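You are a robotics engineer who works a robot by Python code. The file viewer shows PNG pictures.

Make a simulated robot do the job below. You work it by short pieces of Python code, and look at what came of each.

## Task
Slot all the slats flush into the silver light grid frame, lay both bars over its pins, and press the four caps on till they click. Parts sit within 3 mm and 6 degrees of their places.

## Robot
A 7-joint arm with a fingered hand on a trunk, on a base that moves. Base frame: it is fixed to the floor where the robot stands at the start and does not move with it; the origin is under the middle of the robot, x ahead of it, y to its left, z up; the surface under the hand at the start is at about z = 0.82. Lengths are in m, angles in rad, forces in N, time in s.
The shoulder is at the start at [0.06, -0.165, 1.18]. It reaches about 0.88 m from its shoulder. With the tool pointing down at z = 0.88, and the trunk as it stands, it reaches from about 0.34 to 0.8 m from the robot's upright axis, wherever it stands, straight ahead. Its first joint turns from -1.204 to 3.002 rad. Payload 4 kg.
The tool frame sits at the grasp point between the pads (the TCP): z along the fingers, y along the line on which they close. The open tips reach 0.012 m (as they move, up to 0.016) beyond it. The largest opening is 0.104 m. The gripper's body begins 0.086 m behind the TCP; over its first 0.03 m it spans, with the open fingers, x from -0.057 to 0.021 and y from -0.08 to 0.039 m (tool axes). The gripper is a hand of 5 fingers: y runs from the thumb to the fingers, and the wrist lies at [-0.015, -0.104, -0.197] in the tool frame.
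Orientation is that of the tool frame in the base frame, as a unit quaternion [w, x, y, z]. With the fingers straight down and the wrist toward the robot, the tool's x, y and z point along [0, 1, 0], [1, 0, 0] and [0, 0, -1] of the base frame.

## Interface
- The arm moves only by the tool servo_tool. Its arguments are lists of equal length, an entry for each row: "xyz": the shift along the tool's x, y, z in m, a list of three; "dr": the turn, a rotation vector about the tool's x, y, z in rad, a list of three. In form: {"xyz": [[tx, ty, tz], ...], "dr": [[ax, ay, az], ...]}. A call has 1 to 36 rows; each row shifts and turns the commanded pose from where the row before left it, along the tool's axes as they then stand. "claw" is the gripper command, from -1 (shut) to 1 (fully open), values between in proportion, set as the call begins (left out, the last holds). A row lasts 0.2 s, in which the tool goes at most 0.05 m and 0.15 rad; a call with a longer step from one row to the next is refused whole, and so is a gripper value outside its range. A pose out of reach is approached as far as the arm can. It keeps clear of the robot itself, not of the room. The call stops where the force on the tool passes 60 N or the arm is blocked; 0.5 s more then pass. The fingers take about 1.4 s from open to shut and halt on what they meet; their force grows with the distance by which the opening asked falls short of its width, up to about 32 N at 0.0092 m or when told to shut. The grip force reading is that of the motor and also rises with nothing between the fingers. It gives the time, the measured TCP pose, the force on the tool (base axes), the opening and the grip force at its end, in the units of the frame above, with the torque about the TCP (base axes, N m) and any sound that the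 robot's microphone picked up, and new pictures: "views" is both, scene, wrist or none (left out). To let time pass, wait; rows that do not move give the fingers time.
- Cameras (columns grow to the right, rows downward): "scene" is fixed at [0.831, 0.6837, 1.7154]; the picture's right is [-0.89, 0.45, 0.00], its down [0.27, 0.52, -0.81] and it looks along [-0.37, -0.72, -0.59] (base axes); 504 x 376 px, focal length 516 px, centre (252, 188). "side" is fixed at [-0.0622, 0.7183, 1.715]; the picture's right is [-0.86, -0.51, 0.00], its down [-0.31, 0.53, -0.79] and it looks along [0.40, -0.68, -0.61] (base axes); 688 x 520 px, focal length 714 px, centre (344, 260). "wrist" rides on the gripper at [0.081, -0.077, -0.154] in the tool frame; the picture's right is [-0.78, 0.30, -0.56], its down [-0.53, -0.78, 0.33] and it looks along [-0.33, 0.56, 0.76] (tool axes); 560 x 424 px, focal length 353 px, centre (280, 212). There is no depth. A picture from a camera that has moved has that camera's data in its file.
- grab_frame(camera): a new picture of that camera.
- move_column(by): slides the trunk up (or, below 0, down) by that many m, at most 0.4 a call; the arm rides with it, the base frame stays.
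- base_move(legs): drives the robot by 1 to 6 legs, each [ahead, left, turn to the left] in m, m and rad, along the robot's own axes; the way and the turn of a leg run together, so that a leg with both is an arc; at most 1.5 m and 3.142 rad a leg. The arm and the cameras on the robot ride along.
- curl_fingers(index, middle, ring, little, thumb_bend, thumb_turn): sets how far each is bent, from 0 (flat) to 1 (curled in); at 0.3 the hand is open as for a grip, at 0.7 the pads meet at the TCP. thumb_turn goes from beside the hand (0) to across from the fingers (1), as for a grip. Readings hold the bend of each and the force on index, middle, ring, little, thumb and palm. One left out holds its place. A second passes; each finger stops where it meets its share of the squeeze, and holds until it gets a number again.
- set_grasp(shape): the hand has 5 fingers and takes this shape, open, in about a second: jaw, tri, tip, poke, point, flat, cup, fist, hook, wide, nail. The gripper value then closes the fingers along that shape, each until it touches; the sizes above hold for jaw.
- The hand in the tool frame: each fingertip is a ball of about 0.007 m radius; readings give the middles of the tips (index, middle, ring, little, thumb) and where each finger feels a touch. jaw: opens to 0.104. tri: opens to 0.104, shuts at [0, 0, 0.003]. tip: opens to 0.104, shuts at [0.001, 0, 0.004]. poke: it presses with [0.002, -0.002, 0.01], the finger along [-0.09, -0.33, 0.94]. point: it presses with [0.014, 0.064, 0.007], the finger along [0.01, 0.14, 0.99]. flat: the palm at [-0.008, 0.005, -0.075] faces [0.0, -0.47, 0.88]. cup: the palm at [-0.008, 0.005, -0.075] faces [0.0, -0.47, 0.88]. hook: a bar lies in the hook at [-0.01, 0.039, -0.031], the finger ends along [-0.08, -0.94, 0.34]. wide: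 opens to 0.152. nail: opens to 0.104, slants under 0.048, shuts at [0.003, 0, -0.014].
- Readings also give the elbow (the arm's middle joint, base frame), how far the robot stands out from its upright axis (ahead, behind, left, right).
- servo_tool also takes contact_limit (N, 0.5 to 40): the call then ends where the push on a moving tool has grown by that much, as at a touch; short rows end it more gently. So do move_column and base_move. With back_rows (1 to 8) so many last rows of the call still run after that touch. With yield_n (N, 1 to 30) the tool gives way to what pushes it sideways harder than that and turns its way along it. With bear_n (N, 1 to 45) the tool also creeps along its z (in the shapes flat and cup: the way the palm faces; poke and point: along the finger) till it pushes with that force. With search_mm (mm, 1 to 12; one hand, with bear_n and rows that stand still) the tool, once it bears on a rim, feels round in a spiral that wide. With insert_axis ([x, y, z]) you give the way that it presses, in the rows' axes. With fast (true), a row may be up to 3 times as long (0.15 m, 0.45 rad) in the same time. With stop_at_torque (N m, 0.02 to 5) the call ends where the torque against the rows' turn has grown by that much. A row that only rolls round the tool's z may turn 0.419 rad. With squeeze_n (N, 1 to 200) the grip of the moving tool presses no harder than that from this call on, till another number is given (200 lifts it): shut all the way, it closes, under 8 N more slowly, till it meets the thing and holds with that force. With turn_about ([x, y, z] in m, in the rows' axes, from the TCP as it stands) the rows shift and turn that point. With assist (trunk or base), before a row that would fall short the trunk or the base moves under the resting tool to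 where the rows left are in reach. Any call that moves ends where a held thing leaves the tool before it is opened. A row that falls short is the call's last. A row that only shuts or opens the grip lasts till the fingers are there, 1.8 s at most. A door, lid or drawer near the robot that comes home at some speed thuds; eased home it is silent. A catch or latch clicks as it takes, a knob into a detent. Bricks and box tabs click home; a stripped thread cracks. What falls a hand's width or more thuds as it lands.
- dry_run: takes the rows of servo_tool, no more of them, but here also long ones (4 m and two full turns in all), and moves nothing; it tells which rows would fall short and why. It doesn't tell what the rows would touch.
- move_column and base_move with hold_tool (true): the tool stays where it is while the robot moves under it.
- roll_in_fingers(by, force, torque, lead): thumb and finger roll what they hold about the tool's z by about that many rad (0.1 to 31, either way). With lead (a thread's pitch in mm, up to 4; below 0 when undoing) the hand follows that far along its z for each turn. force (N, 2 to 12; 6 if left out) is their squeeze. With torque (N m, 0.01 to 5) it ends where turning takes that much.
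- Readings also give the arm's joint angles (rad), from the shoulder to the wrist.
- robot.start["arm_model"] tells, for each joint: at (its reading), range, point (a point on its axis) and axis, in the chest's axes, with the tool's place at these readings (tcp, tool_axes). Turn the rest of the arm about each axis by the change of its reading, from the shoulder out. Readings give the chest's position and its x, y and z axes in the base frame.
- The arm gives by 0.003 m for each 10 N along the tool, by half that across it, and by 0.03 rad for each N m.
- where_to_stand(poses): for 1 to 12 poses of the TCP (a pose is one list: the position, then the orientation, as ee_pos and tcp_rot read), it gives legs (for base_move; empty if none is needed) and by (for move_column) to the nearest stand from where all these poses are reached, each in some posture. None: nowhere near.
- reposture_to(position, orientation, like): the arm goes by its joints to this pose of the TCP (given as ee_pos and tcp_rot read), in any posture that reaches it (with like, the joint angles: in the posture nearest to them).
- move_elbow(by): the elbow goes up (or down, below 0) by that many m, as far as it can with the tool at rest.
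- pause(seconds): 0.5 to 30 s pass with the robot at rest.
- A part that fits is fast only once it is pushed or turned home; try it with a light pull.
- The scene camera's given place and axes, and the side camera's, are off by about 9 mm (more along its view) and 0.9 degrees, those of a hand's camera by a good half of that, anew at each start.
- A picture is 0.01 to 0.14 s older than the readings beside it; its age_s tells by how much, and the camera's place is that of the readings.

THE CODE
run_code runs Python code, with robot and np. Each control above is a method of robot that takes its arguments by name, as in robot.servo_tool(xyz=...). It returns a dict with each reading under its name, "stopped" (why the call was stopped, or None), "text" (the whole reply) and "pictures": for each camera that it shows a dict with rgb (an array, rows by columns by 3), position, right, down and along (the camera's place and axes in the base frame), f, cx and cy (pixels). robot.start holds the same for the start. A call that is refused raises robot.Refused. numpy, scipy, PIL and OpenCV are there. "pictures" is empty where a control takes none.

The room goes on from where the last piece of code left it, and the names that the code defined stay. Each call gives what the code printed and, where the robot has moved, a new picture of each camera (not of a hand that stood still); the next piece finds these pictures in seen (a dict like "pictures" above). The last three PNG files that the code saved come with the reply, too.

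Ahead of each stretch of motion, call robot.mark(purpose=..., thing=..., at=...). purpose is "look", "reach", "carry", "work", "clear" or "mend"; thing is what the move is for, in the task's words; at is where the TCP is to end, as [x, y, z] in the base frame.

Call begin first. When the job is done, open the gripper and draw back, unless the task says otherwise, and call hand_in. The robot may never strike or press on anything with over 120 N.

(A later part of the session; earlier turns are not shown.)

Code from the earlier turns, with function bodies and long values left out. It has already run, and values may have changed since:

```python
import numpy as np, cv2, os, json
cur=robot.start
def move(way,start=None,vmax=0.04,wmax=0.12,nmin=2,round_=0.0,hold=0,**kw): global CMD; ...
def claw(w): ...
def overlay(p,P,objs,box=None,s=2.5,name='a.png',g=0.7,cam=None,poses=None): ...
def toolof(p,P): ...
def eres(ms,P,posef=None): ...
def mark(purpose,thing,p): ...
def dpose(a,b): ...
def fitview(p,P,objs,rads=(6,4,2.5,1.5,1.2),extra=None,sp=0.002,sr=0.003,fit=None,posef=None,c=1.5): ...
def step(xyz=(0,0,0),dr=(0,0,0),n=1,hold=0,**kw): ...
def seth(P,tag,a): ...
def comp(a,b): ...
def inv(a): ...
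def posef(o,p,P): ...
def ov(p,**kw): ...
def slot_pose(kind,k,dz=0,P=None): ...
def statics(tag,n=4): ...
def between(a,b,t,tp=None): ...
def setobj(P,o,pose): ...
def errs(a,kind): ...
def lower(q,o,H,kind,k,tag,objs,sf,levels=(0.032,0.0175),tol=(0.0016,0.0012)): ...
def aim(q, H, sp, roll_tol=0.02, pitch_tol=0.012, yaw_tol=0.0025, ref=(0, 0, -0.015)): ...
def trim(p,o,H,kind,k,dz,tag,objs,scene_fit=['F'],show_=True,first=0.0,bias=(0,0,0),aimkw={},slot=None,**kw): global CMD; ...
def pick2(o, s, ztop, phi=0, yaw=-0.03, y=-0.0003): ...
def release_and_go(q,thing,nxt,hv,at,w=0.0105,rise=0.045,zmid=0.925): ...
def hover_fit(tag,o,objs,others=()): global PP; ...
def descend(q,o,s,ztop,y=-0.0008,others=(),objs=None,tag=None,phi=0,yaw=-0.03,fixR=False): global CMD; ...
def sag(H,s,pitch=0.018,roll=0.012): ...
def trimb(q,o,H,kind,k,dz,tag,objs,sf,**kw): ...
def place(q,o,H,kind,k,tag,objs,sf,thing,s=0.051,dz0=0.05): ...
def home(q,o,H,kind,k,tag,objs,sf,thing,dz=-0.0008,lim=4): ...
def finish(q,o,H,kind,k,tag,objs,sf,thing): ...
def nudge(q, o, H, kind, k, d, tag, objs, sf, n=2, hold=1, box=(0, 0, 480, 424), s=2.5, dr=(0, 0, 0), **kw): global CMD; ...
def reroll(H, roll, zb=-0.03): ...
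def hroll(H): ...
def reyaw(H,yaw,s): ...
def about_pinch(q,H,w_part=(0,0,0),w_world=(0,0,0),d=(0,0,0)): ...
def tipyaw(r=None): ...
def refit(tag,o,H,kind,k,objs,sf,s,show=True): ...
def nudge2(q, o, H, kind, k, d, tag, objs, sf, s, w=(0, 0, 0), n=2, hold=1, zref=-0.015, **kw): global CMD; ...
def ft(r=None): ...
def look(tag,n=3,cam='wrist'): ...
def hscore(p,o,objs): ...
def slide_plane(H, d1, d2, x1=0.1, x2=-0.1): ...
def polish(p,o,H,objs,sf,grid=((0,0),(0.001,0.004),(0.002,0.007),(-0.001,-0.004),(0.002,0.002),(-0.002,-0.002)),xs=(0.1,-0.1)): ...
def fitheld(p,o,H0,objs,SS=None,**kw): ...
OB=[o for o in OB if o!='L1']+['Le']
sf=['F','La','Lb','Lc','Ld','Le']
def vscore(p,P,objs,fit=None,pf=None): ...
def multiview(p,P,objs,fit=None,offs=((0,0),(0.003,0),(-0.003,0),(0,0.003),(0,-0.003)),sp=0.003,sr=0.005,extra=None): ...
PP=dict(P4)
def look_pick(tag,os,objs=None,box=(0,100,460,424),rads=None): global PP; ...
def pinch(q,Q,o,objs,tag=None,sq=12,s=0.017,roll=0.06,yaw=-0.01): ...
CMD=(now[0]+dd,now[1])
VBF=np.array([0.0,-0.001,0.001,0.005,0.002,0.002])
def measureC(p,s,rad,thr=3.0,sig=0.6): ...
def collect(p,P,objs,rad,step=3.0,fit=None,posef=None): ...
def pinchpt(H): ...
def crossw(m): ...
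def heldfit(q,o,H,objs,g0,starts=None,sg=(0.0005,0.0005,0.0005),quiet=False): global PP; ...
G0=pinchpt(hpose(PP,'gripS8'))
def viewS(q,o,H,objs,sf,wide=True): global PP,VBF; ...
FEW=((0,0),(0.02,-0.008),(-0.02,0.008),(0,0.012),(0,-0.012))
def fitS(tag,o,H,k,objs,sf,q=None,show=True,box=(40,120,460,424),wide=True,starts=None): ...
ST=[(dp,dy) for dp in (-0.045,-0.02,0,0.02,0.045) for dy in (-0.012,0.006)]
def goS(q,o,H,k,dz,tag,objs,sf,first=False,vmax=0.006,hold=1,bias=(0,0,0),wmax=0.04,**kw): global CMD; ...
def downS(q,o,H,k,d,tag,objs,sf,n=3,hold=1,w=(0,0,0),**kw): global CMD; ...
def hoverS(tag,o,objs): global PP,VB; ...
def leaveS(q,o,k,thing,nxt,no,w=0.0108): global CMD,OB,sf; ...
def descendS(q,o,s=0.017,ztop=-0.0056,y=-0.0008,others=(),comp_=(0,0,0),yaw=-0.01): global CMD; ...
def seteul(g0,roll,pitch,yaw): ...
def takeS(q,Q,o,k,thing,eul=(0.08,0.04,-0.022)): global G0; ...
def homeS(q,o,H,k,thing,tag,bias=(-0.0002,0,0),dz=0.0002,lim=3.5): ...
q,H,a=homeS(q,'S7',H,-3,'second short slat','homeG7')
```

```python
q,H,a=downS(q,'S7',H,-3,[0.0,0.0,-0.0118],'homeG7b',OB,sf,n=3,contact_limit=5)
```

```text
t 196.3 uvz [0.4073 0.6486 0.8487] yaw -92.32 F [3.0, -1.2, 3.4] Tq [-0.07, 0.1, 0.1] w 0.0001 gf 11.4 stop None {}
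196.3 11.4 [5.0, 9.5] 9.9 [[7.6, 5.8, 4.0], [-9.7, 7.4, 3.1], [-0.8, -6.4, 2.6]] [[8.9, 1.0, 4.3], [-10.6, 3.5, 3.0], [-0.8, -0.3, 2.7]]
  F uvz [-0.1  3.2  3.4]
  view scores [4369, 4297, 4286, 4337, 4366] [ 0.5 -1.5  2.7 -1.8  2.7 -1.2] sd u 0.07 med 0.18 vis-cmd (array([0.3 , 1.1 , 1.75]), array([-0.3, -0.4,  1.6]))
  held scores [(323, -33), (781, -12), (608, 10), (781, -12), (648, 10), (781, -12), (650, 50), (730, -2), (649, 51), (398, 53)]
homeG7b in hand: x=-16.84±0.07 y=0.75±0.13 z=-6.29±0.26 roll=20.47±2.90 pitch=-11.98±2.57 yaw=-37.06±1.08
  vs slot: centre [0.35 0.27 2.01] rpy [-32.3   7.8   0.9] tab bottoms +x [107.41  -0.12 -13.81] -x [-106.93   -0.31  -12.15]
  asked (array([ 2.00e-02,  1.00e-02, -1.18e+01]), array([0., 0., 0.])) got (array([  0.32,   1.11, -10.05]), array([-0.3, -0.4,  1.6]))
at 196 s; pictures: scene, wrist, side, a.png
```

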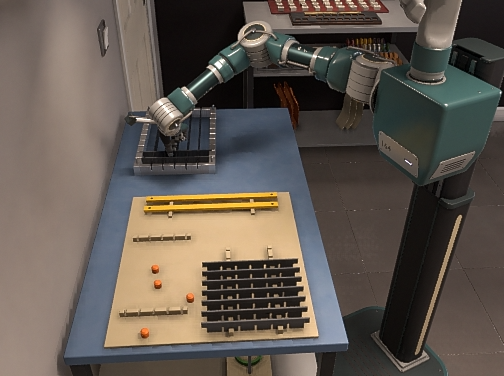

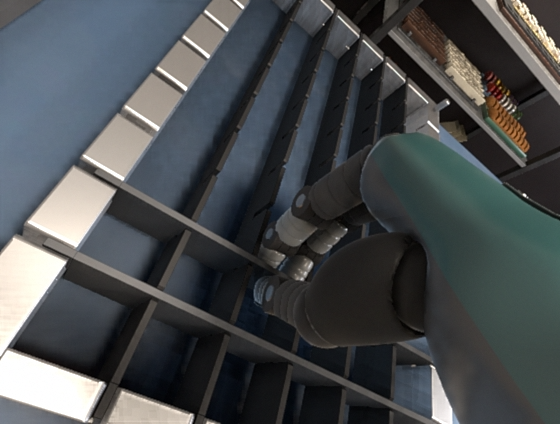

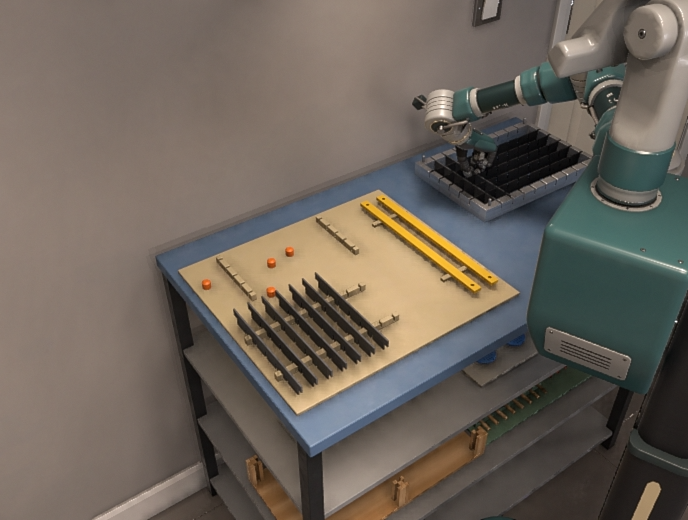

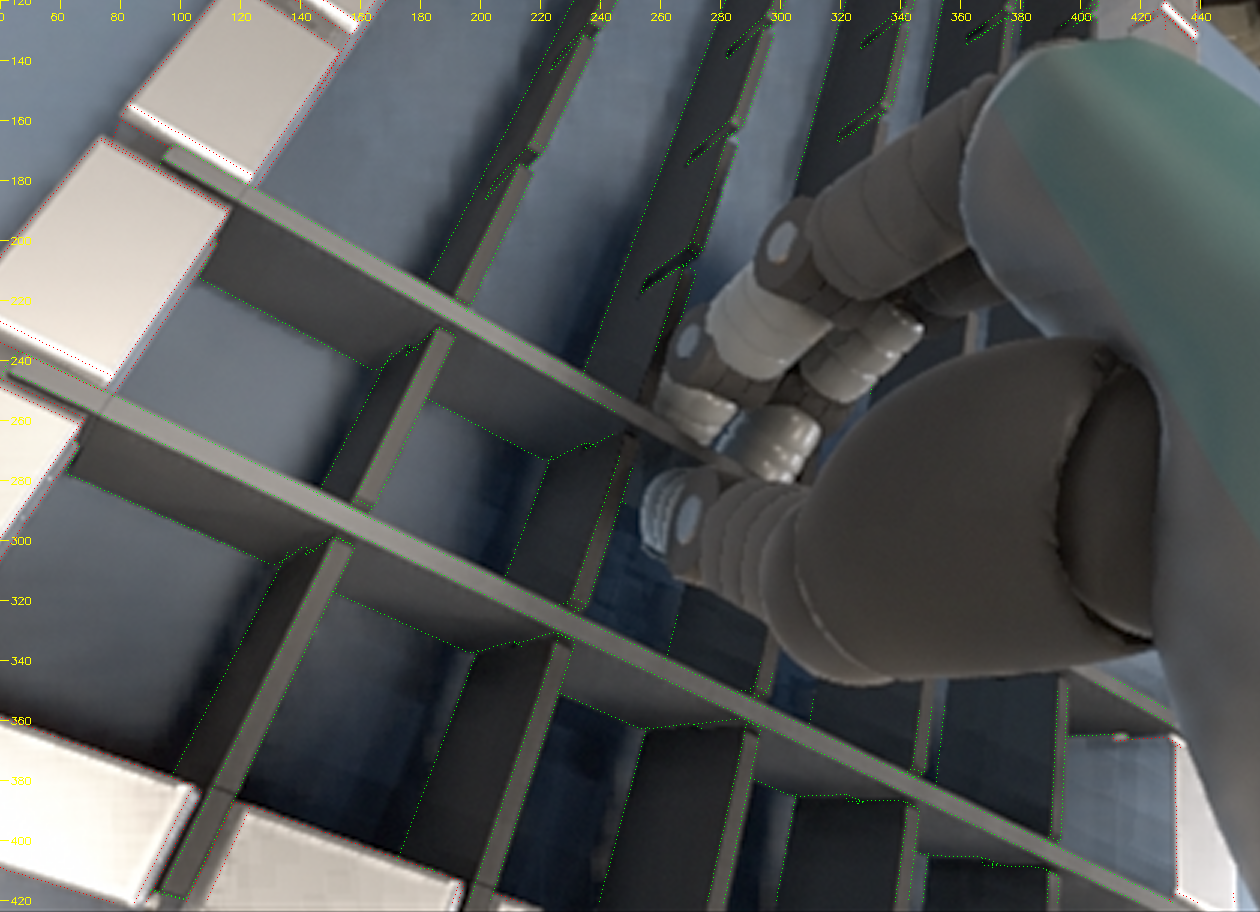

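```python
def leaveS(q,o,k,thing,nxt,no,w=0.0108,dv=0.0,hoff=(-0.002,0.002,0.002)):
    global OB,sf,CMD
    name='Sf%d'%(k+4);setobj(PP,name,slot_pose('S',k));OB=[x for x in OB if x!=o]+[name]
    now=toolof(q,PP);up=(now[0]+[0,dv,0.04],now[1])
    mark('clear',thing,up[0]);step(claw=claw(w));ft()
    r=move([(now[0]+[0,dv,0.018],now[1]),up],start=now,vmax=0.02)
    qq=look('left'+name)
    if r['stopped'] or no is None: return r,qq
    hv=pick2(no,0.017,0.021,yaw=-0.015);hv=(hv[0]+hoff,hv[1]);mark('reach',nxt,pick2(no,0.017,-0.0058,yaw=-0.015)[0])
    m1=between(up,hv,0.12,0.12);m1=(np.r_[m1[0][:2],0.912],m1[1]);m2=between(up,hv,0.95,0.93);m2=(np.r_[m2[0][:2],0.900],m2[1])
    r=move([m1,m2,hv],round_=1.5,hold=1);print(r['joint angles'],r['grip_width']);return r,qq
def checkS(qq,name,box=(20,140,460,424),nm='b.png'):
    global PP
    res=[]
    for d in ((0,0,0),(0.0025,0,0),(-0.0025,0,0),(0,0.0025,0),(0,-0.0025,0),(0,0,0.0025),(0,0,-0.0025)):
        P2=dict(PP)
        for j in range(6): P2[f"{qq['tag']}.{j}"]=VBF[j]+(d[j] if j<3 else 0)
        P2,sd,ms,r_=fitview(qq,P2,OB,rads=(3,2.5,2,1.5,1.2),sp=0.003,sr=0.005,fit=sf);res.append((vscore(qq,P2,OB,sf),P2))
    P2=max(res,key=lambda r:r[0])[1];qq['colour']=[name]
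    ms=collect(qq,P2,OB,3,fit=[name],step=2);r=eres(ms,P2)*0.3;m=ms[0];top=(np.abs(m['la'][:,2])<1e-5)&(np.abs(m['lb'][:,2])<1e-5)&~crossw(m)
    x=m['la'][:,0]*(1-m['T'])+m['lb'][:,0]*m['T'];sg=np.sign(m['n']@[0.5,-0.87])
    for lo,hi in((0.06,0.12),(0.02,0.06),(-0.12,-0.02)):
        k=top&(x>lo)&(x<hi)
        if k.sum(): print('  ',name,'top edge offset px (+ = higher) at',lo,hi,np.round(np.median(-r[k]*sg[k]),2),int(k.sum()))
    overlay(qq,P2,OB,box=box,s=2.8,name=nm)
r,qq=leaveS(q,'S7',-3,'second short slat','third short slat','S6',dv=0.0007)
q=hoverS('hovS6','S6',OB);checkS(qq,'Sf1')
```

```text
t 198.2 uvz [0.4076 0.6493 0.8495] yaw -92.32 F [2.1, 0.5, 0.2] Tq [0.0, 0.02, 0.07] w 0.0114 gf 0.0 stop None {}
198.2 0.0 [0.1, 2.3] 0.0 [[8.5, 13.0, 3.5], [-10.2, 13.0, 2.6], [-0.1, -13.0, 2.9]] [[-16.3, 27.8, -3.4]]
t 199.7 uvz [0.4069 0.6493 0.8873] yaw -92.43 F [0.3, 0.8, -0.6] Tq [0.01, 0.0, 0.06] w 0.0103 gf 0.0 stop None {}
t 203.3 uvz [-0.086   0.4416  0.8811] yaw -90.53 F [-0.9, -0.2, -0.4] Tq [0.0, -0.02, 0.01] w 0.0108 gf 0.1 stop None {}
[1.686, 0.194, -2.019, 1.559, -1.346, 1.784, 0.15] 0.0108
  view scores [3447, 3273, 1817, 3447, 3447]
  S6 moved du 0.05 dv -0.02 dyaw 0.0 roll 2.8 n [148]
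view [ 1.3 -2.9 -2.6  0.9 -4.6 -0.7] vis-cmd (array([ 2.83, -6.11, -2.47]), array([ 0.3, -3.7, -3.9])) med 0.21
[[ 21.5  13.6  16.8]
 [  4.6  12.6  16.4]
 [ 12.5 -12.2  17.4]]
   Sf1 top edge offset px (+ = higher) at 0.06 0.12 -0.12 106
   Sf1 top edge offset px (+ = higher) at 0.02 0.06 0.16 69
   Sf1 top edge offset px (+ = higher) at -0.12 -0.02 0.48 22
at 203 s; pictures: scene, wrist, side, a.png, b.png
```

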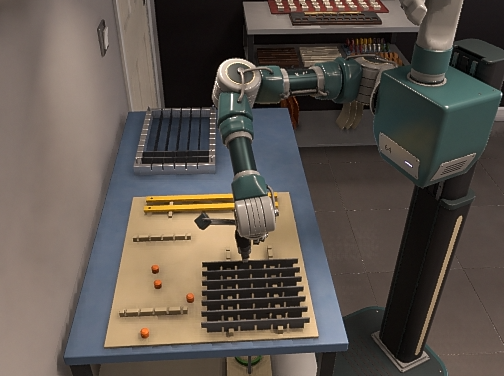

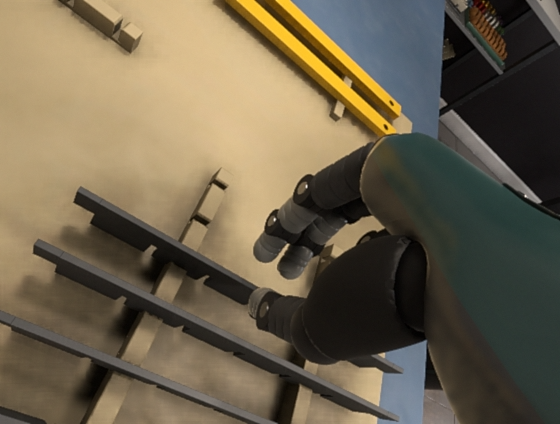

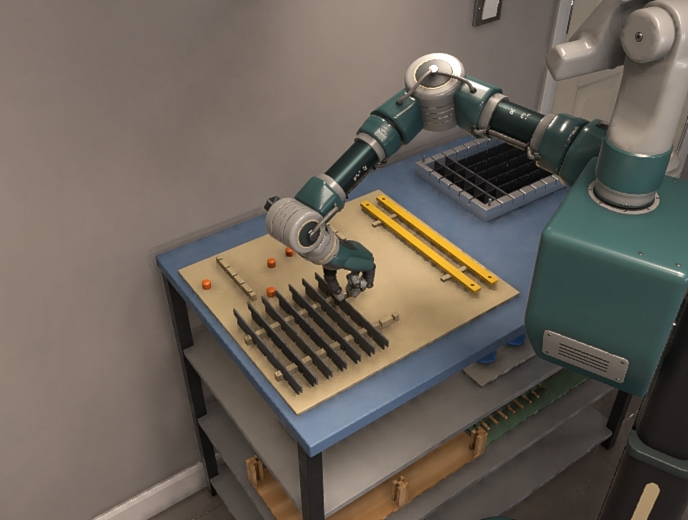

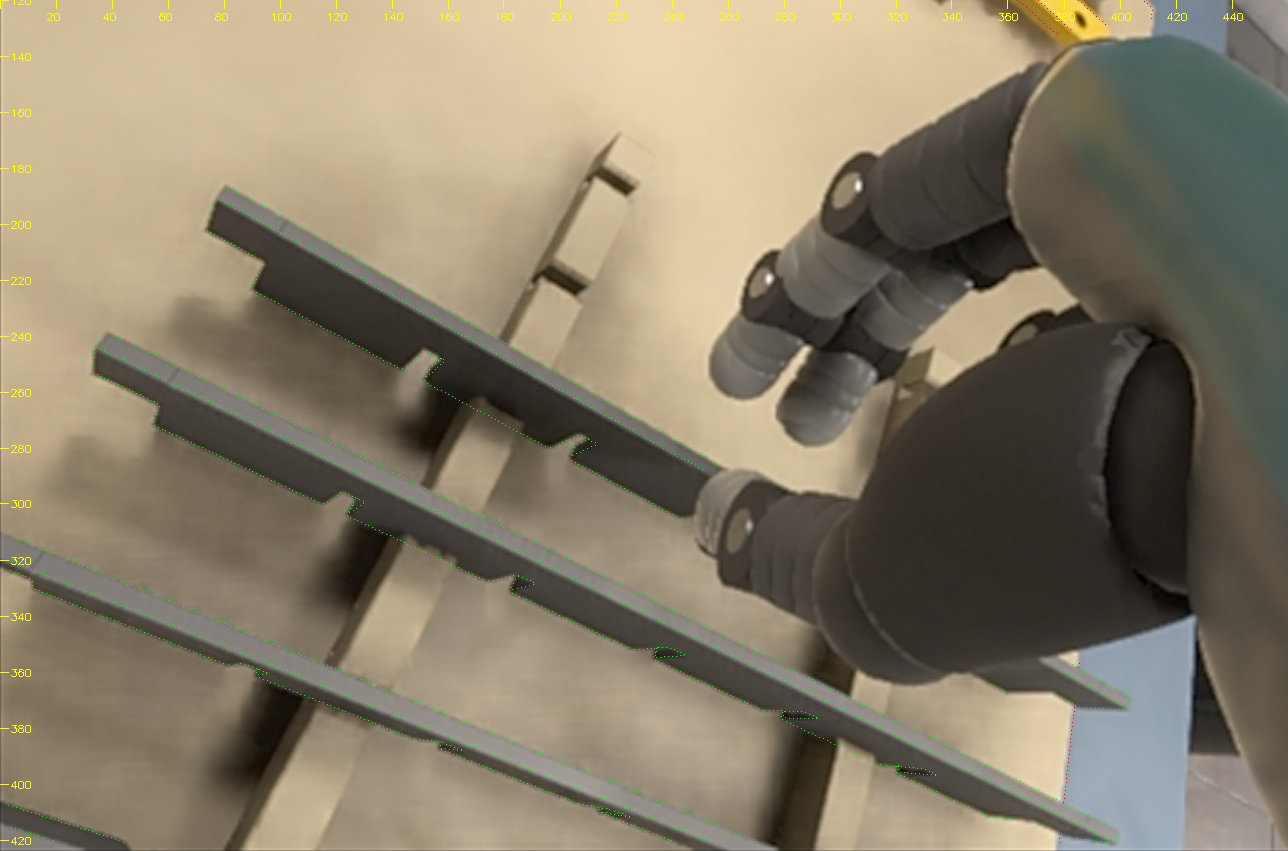

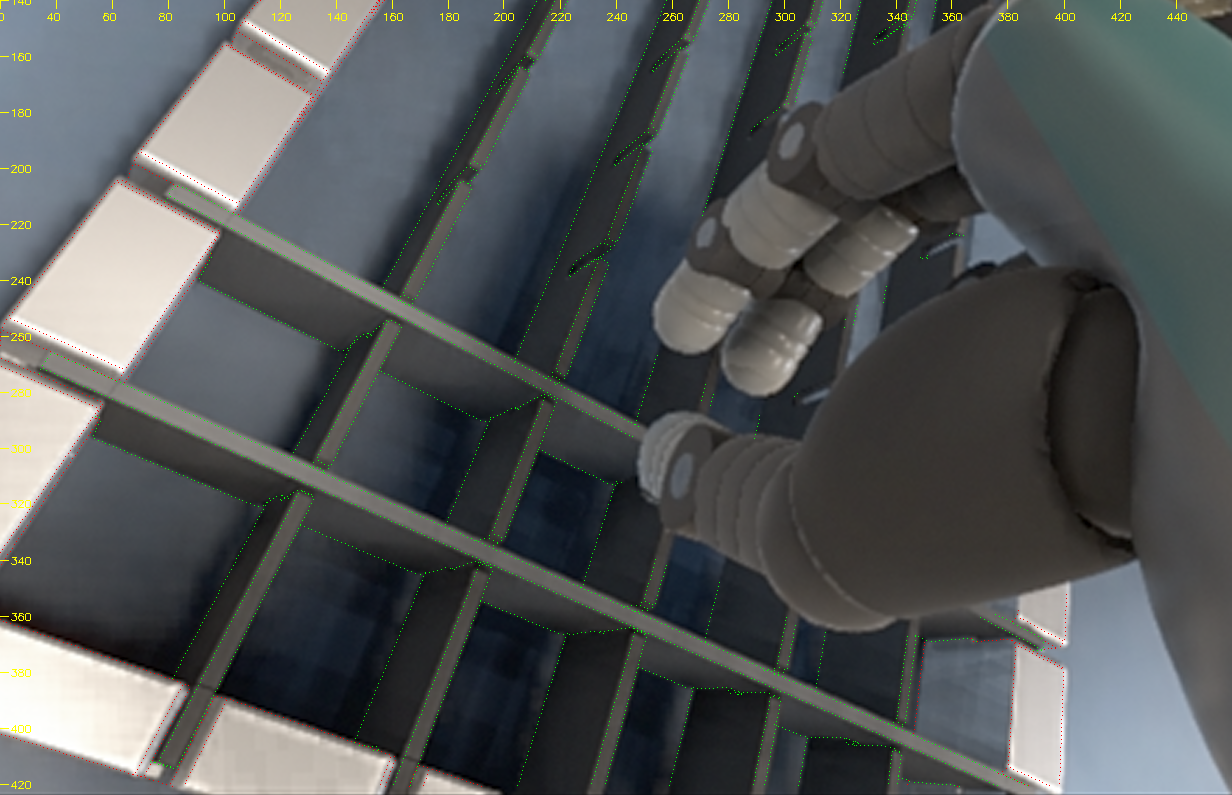

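```python
q,Q=descendS(q,'S6',s=0.0175,others=['S5'],comp_=(0,-0.0018,0),yaw=-0.015)
```

```text
t 205.4 uvz [-0.0855  0.4474  0.8546] yaw -90.53 F [0.2, -0.5, -0.2] Tq [0.03, 0.0, 0.0] w 0.0108 gf 0.0 stop None {}
  view scores [3175, 3166, 1395, 3170, 3178]
vis-cmd (array([1.31, 1.98, 0.32]), array([-0.3,  1.8, -0.7])) view [2.6, -2.8, -2.2, 2.5, -5.0, 0.1] med 0.17
  S6 moved du -0.00 dv -0.08 dyaw -0.1 roll 3.3
  S5 moved du -0.02 dv -0.10 dyaw 0.1 roll 2.6
[[ 26.3  14.7  -8.9]
 [  9.4  13.6  -9.3]
 [ 17.3 -11.2  -8.3]]
  asked (array([ -0.3 ,   2.79, -26.13]), array([0., 0., 0.])) got (array([  1.01,   4.76, -25.81]), array([-0.3,  1.8, -0.7]))
at 205 s; pictures: scene, wrist, side, a.png
```

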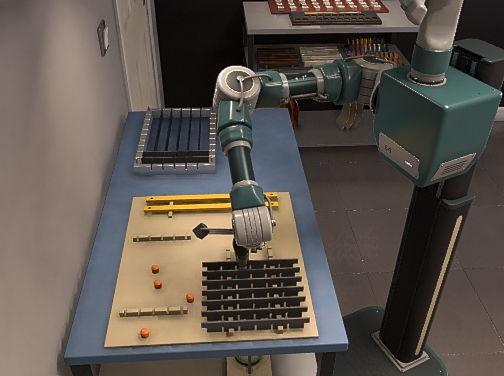

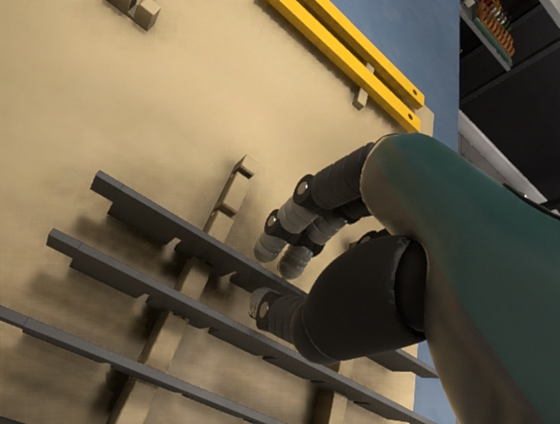

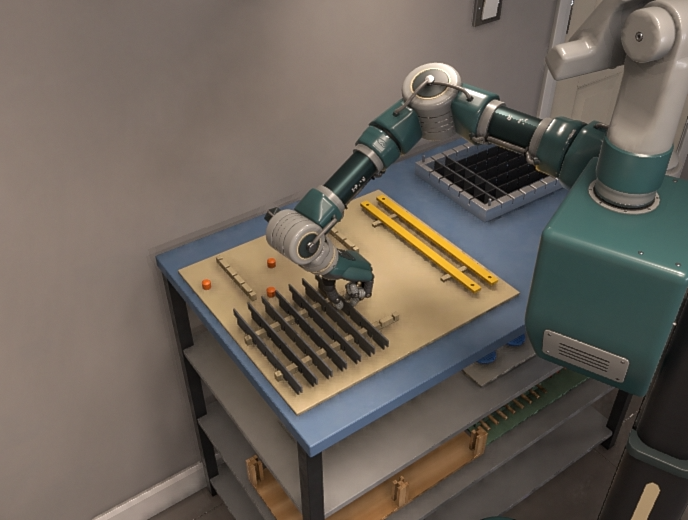

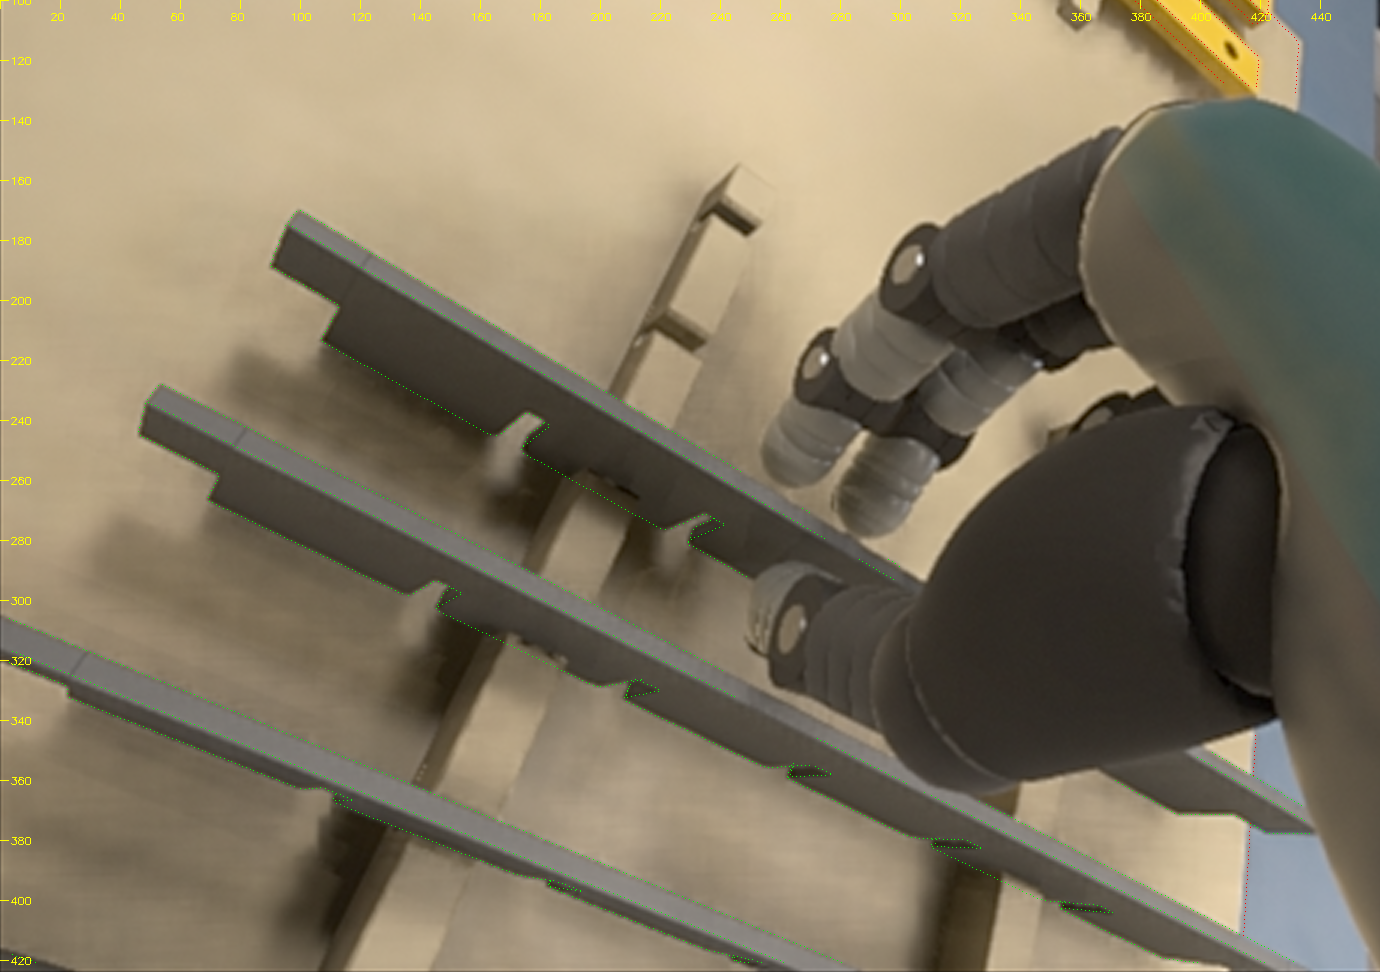

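```python
def takeS(q,Q,o,k,thing,dz=0.0375,off=(0.0008,-0.0018,0)):
    global G0,CMD
    q,H=pinch(q,Q,o,OB);G0=pinchpt(H)
    if G0[2]>-0.007 or cur['finger forces'][4]<7: return q,H,None
    G0=G0+[-0.0001,-0.0002,-0.0002];H=reroll(H,0.06,-0.009)
    now=toolof(q,PP);mark('carry',thing,comp(slot_pose('S',k,0),inv(H))[0]);up=(now[0]+[0,0,0.05],now[1])
    r=move([(now[0]+[0,0,0.02],now[1]),up],start=now,vmax=0.02);ft()
    if r['stopped']: return q,H,None
    q=look('up'+o);q['held']=o;q['htag']=q['tag'];q['colour']=[o]
    H=heldfit(q,o,H,OB,G0,starts=[(dp,dy) for dp in (-0.02,0,0.025,0.05) for dy in (-0.025,-0.01,0.005)]);ov(q,objs=[o],box=(40,120,460,424),s=2.5,name='b.png')
    tg=comp(slot_pose('S',k,dz),inv(H));tg=(tg[0]+off,tg[1])
    m1=between(up,tg,0.15,0.12);m1=(np.r_[m1[0][:2],0.922],m1[1]);m2=between(up,tg,0.95,0.93);m2=(np.r_[m2[0][:2],0.915],m2[1])
    r=move([m1,m2,tg],vmax=0.036,wmax=0.1,round_=1.5,hold=2);print(r['joint angles']);ft()
    if r['stopped']: return q,H,None
    return fitS('hovG'+o[1],o,H,k,OB,sf,starts=ST)
q,H,a=takeS(q,Q,'S6',-2,'third short slat')
```

```text
t 206.5 uvz [-0.0858  0.4474  0.8546] yaw -90.53 F [-0.1, 1.6, -0.2] Tq [0.02, -0.01, 0.04] w 0.0 gf 12.1 stop None {}
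206.5 12.1 [4.3, 6.1] 11.6 [[7.7, 7.2, 3.9], [-9.0, 6.6, 3.3], [-0.1, -6.3, 3.4]] [[8.6, 2.1, 2.6], [-9.0, 2.5, 3.8], [-0.9, -1.9, 3.7]]
  view scores [2836, 2835, 1800, 2835, 1901]
gripS6 in hand: x=-18.10±0.06 y=1.71±0.13 z=-5.15±0.22 roll=115.11±3.16 pitch=-2.37±2.32 yaw=-18.13±1.03
  view 2.4±0.1 -2.7±0.2 -2.5±0.1 4.3±1.1 -5.6±0.4 0.2±0.3 | vis-cmd (array([ 0.75,  2.38, -0.05]), array([ 1.3,  1.6, -0. ])) {'S6wr': 197, 'S3wr': 4, 'S4wr': 131, 'S5wr': 227, 'B0wr': 120, 'B1wr': 93, 'Twr': 11} med 0.17
  pinch point in part frame (s, side, height) [18.1  0.4 -8.2]
t 207.9 uvz [-0.0862  0.4472  0.9058] yaw -90.53 F [0.1, 0.5, -0.5] Tq [0.06, 0.01, -0.02] w 0.0 gf 11.9 stop None {}
207.9 11.9 [5.5, 6.5] 11.9 [[7.7, 7.2, 3.9], [-9.0, 6.6, 3.3], [-1.4, -6.2, 2.8]] [[8.2, 2.8, 3.9], [-8.5, 1.9, 3.6], [-1.2, -0.6, 3.0]]
  held scores [(379, -36), (414, -1), (853, -34), (403, -3), (452, -28), (750, -38), (406, 1), (829, -35), (1819, -9), (778, -32), (1819, -9), (1819, -9)]
upS6 in hand: x=-18.40±0.04 y=1.30±0.08 z=-5.74±0.14 roll=93.43±2.43 pitch=-8.60±1.63 yaw=9.65±0.70
t 212.0 uvz [0.4376 0.6541 0.8849] yaw -89.62 F [-0.1, 0.3, -0.3] Tq [-0.02, 0.03, 0.01] w 0.0 gf 11.9 stop None {}
[1.754, 1.25, -2.154, 1.37, -2.068, 1.567, -0.958]
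212.0 11.9 [5.1, 6.3] 11.4 [[7.7, 7.2, 3.9], [-9.0, 6.6, 3.3], [-1.4, -6.2, 2.8]] [[7.6, 1.7, 5.0], [-8.6, 2.5, 4.2], [-0.7, -0.8, 3.9]]
  view scores [2592, 2640, 2494, 2572, 1400, 1675, 2557] [ 0.9  1.3  3.5 -7.9  8.5 -1.4] sd u 0.12 med 0.33 vis-cmd (array([-2.19,  7.19,  1.31]), array([-9.6, 16. ,  3.6]))
  held scores [(499, -52), (1145, -31), (503, -52), (1344, 4), (1344, 5), (1344, 4), (1344, 5), (1344, 5), (1344, 5), (1105, 24)]
hovG6 in hand: x=-18.59±0.04 y=0.87±0.09 z=-5.86±0.15 roll=89.85±2.43 pitch=4.55±1.67 yaw=5.27±0.72
  vs slot: centre [ 5.24  1.71 39.05] rpy [12.4 -3.1  9. ] tab bottoms +x [112.45   2.87  24.39] -x [-101.88    0.93   23.72]
at 212 s; pictures: scene, wrist, side, b.png, a.png
```

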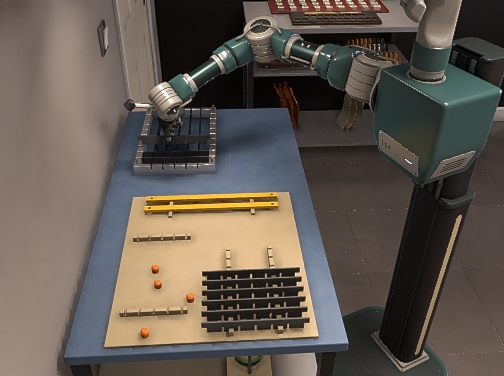

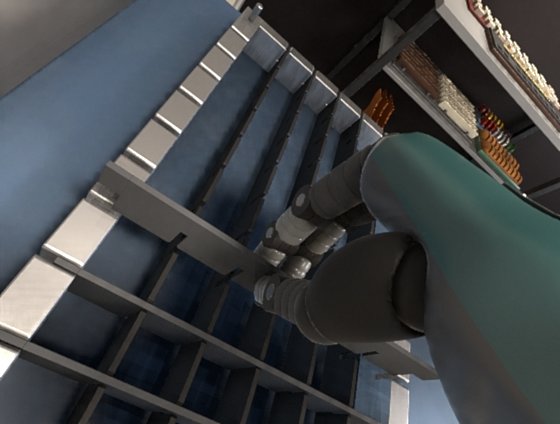

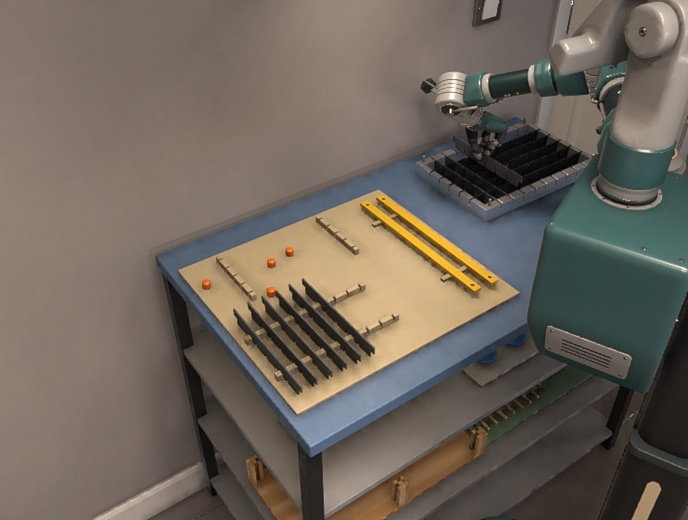

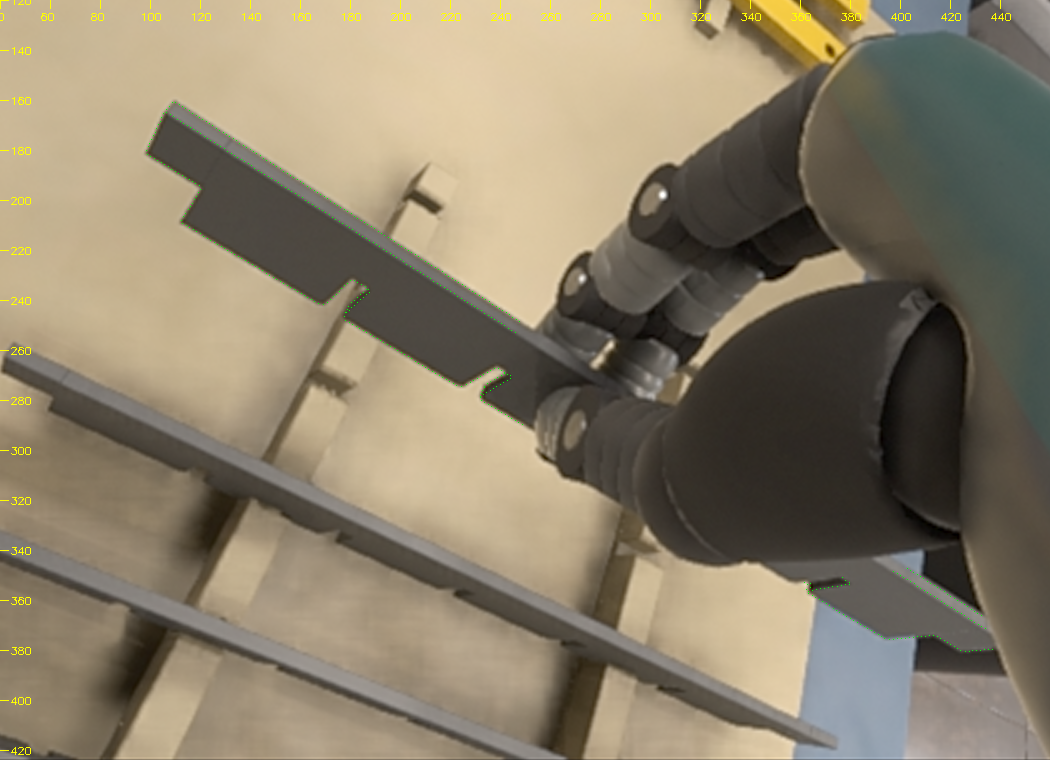

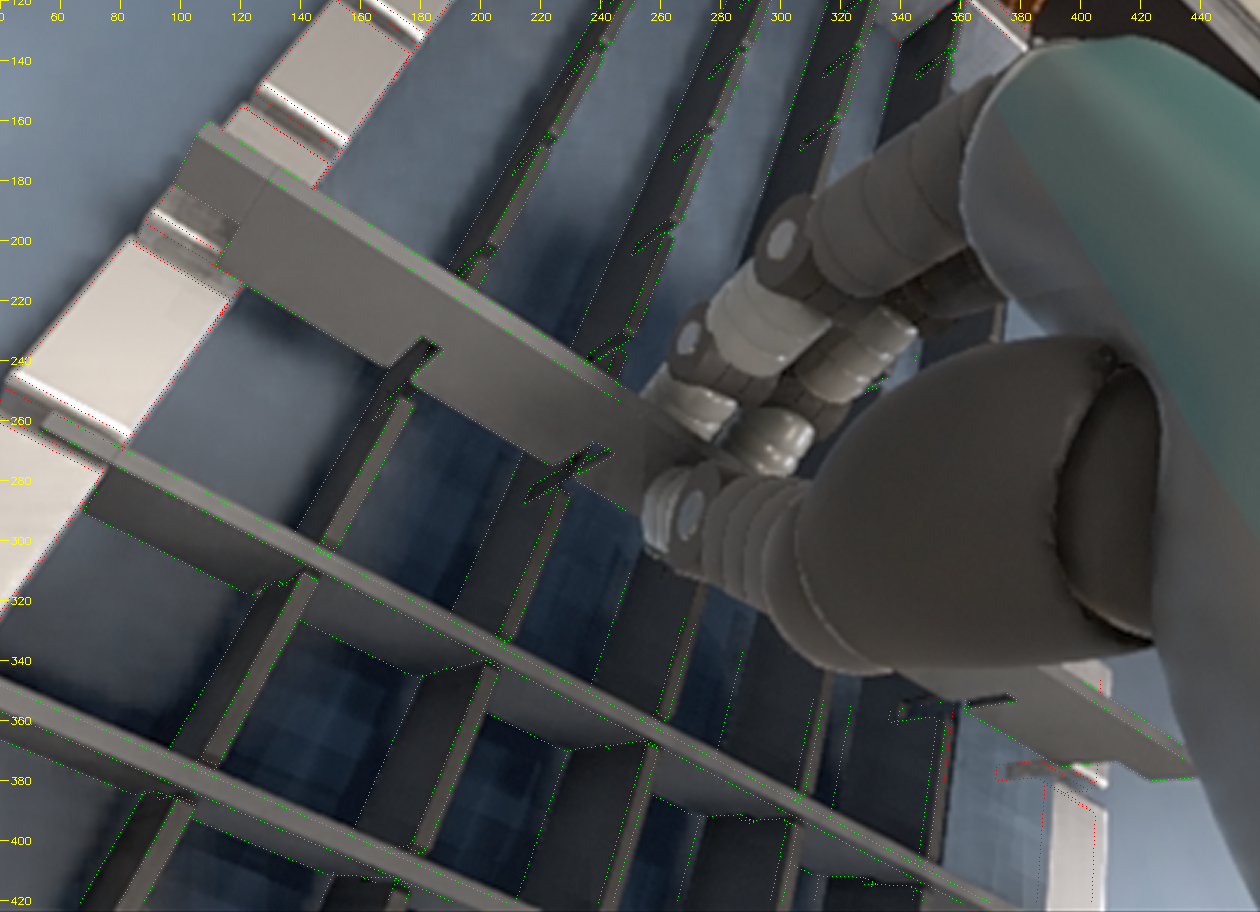

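```python
def viewS(q,o,H,objs,sf,wide=True):
    global PP,VBF
    tag=q['tag'];q['held']=o;q['htag']=tag;seth(PP,tag,H);q['SS']=None;res=[]
    seated=[x for x in objs if x.startswith('Sf')];q['colour']=[o]+seated
    b0=np.r_[VBF[:3],0,0.002,0]
    offs=[(0,0,0,0),(0.002,0,0,0),(-0.002,0,0,0),(0,0.002,0,0),(0,-0.002,0,0),(0,0,0,0.006),(0,0,0,-0.006)]+([(0,0,0.0025,0),(0,0,-0.0025,0),(0,-0.004,0,0),(0,0.004,0,0)] if wide else [])
    for d in offs:
        P2=dict(PP)
        for j in range(6): P2[f"{tag}.{j}"]=b0[j]+(d[j] if j<4 else 0)
        P2,sd,ms,r_=fitview(q,P2,objs,rads=(5,4,3,2) if d==(0,0,0,0) else (3,2.5,2),sp=0.003,sr=0.005,fit=sf,posef=posef)
        P2,sd,ms,r_=fitview(q,P2,objs,rads=(1.5,1.2),sp=0.003,sr=0.005,fit=sf+seated,posef=posef);res.append((vscore(q,P2,objs,sf+seated,posef),P2,np.median(np.abs(r_)),sd))
    b=max(res,key=lambda r:r[0]);PP=b[1];v=np.array([PP[f'{tag}.{j}'] for j in range(6)]);VBF=0.7*VBF+0.3*v
    print('  view scores',[round(r[0]) for r in res],np.round(v*1000,1),'sd u %.2f'%(b[3][tag+'.0']*1000),'med %.2f'%b[2],'vis-cmd',dpose(toolof(q,PP),CMD))
VBF=np.array([0,-0.0005,0.002,0,0.002,0])
q,H,a=fitS(None,'S6',H,-2,OB,sf,q=q,starts=FEW,box=(0,0,460,424))
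SS=statics('chk1',3);ov(SS['side'],objs=[o for o in OB if o!='S6'],box=(400,90,620,240),s=5,name='b.png')
```

```text
view scores [2260, 3553, 3280, 3505, 2228, 3505, 2292, 3316, 3512, 1963, 1259] [-0.4 -0.6  2.1  2.6  1.8 -2.5] sd u 0.08 med 0.36 vis-cmd (array([-2.63,  6.69, -0.22]), array([0.8, 9.3, 2.5]))
  held scores [(1344, 5), (1344, 5), (1344, 4), (1344, 5), (1344, 5)]
hovG6 in hand: x=-18.59±0.04 y=0.87±0.09 z=-5.86±0.15 roll=89.85±2.43 pitch=4.54±1.67 yaw=5.27±0.72
  vs slot: centre [ 4.67  2.21 37.34] rpy [  5.7 -13.5   7.9] tab bottoms +x [112.03   3.15  23.79] -x [-102.29    1.45   20.89]
at 212 s; pictures: a.png, b.png
```

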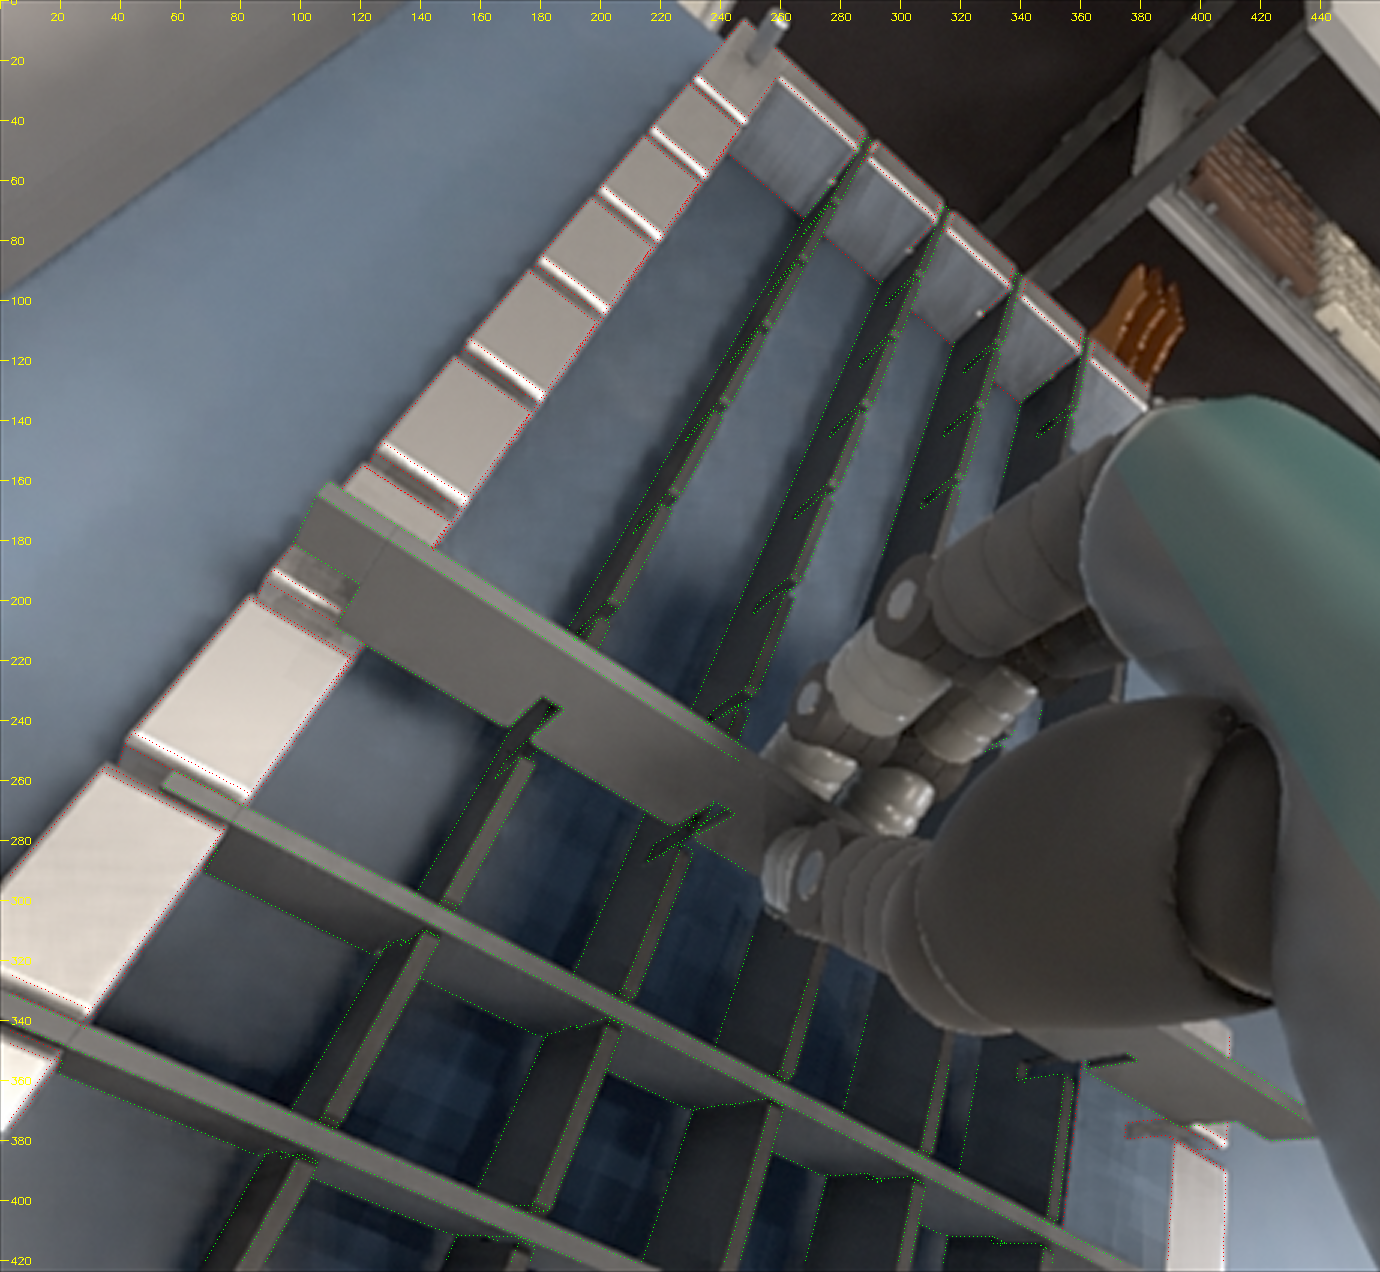

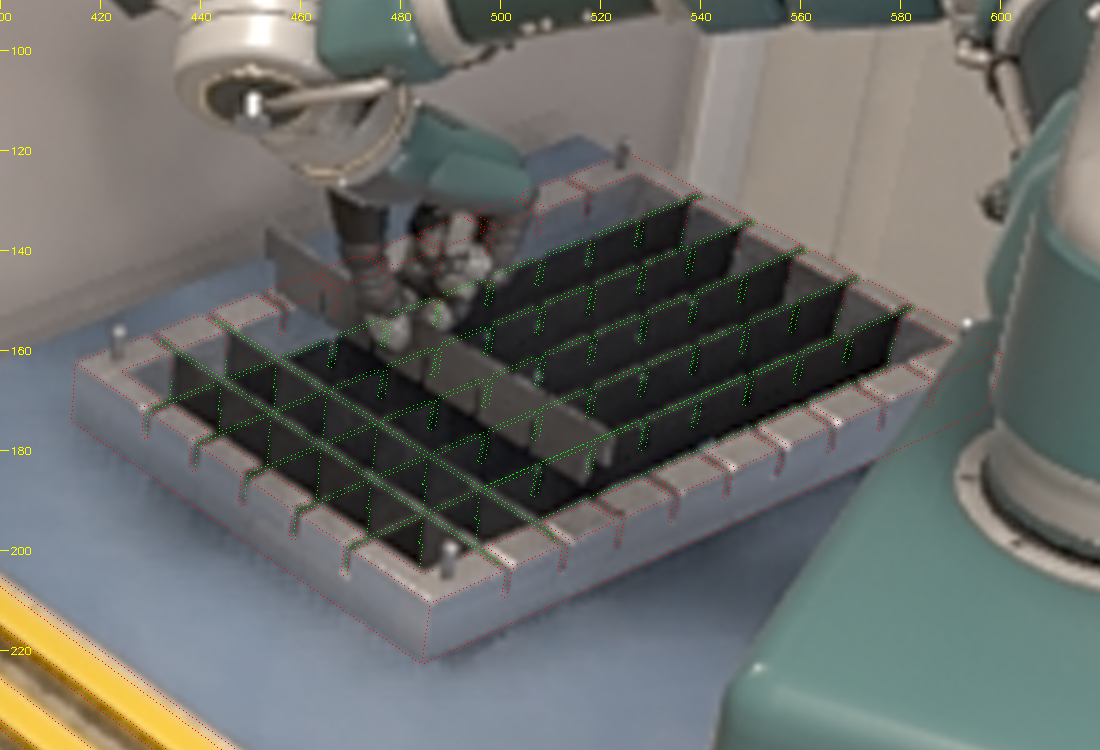

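```python
q,H,a=goS(q,'S6',H,-2,0.0315,'lowG6',OB,sf,first=True,vmax=0.003,bias=(0.0006,-0.001,0))
```

```text
t 213.5 uvz [0.4419 0.6474 0.8807] yaw -89.95 F [-0.1, -0.4, -0.1] Tq [0.02, -0.01, -0.02] w 0.0 gf 12.6 stop None {}
213.5 12.6 [5.4, 6.2] 11.7 [[8.4, 6.3, 3.3], [-9.8, 6.6, 4.0], [-2.7, -5.7, 2.8]] [[9.0, 1.4, 3.1], [-9.8, 2.0, 3.8], [-0.7, -1.0, 4.1]]
  F uvz [ 0.4  0.1 -0.1]
  view scores [3902, 3968, 3893, 3945, 2291, 3907, 3877] [-0.4 -0.9  2.6  3.   1.2 -0.8] sd u 0.07 med 0.35 vis-cmd (array([-1.09, -2.4 ,  0.73]), array([ 0.2,  0.2, -0.1]))
  held scores [(1297, 12), (1123, 0), (1407, 17), (1111, -2), (1407, 17), (854, 1), (1407, 17), (806, 27), (1063, 42), (653, 43)]
lowG6 in hand: x=-18.83±0.04 y=1.48±0.08 z=-5.45±0.15 roll=100.31±2.44 pitch=16.84±1.64 yaw=-15.54±0.68
  vs slot: centre [-2.05 -0.66 31.87] rpy [ 16.5 -10.7  21.7] tab bottoms +x [105.24   1.91  18.02] -x [-109.03   -2.74   15.72]
  asked (array([ 3.42, -4.16, -6.09]), array([-13.5,   0.1,  -8. ])) got (array([ 2.33, -6.57, -5.36]), array([-13.3,   0.3,  -8. ]))
at 214 s; pictures: scene, wrist, side, a.png
```

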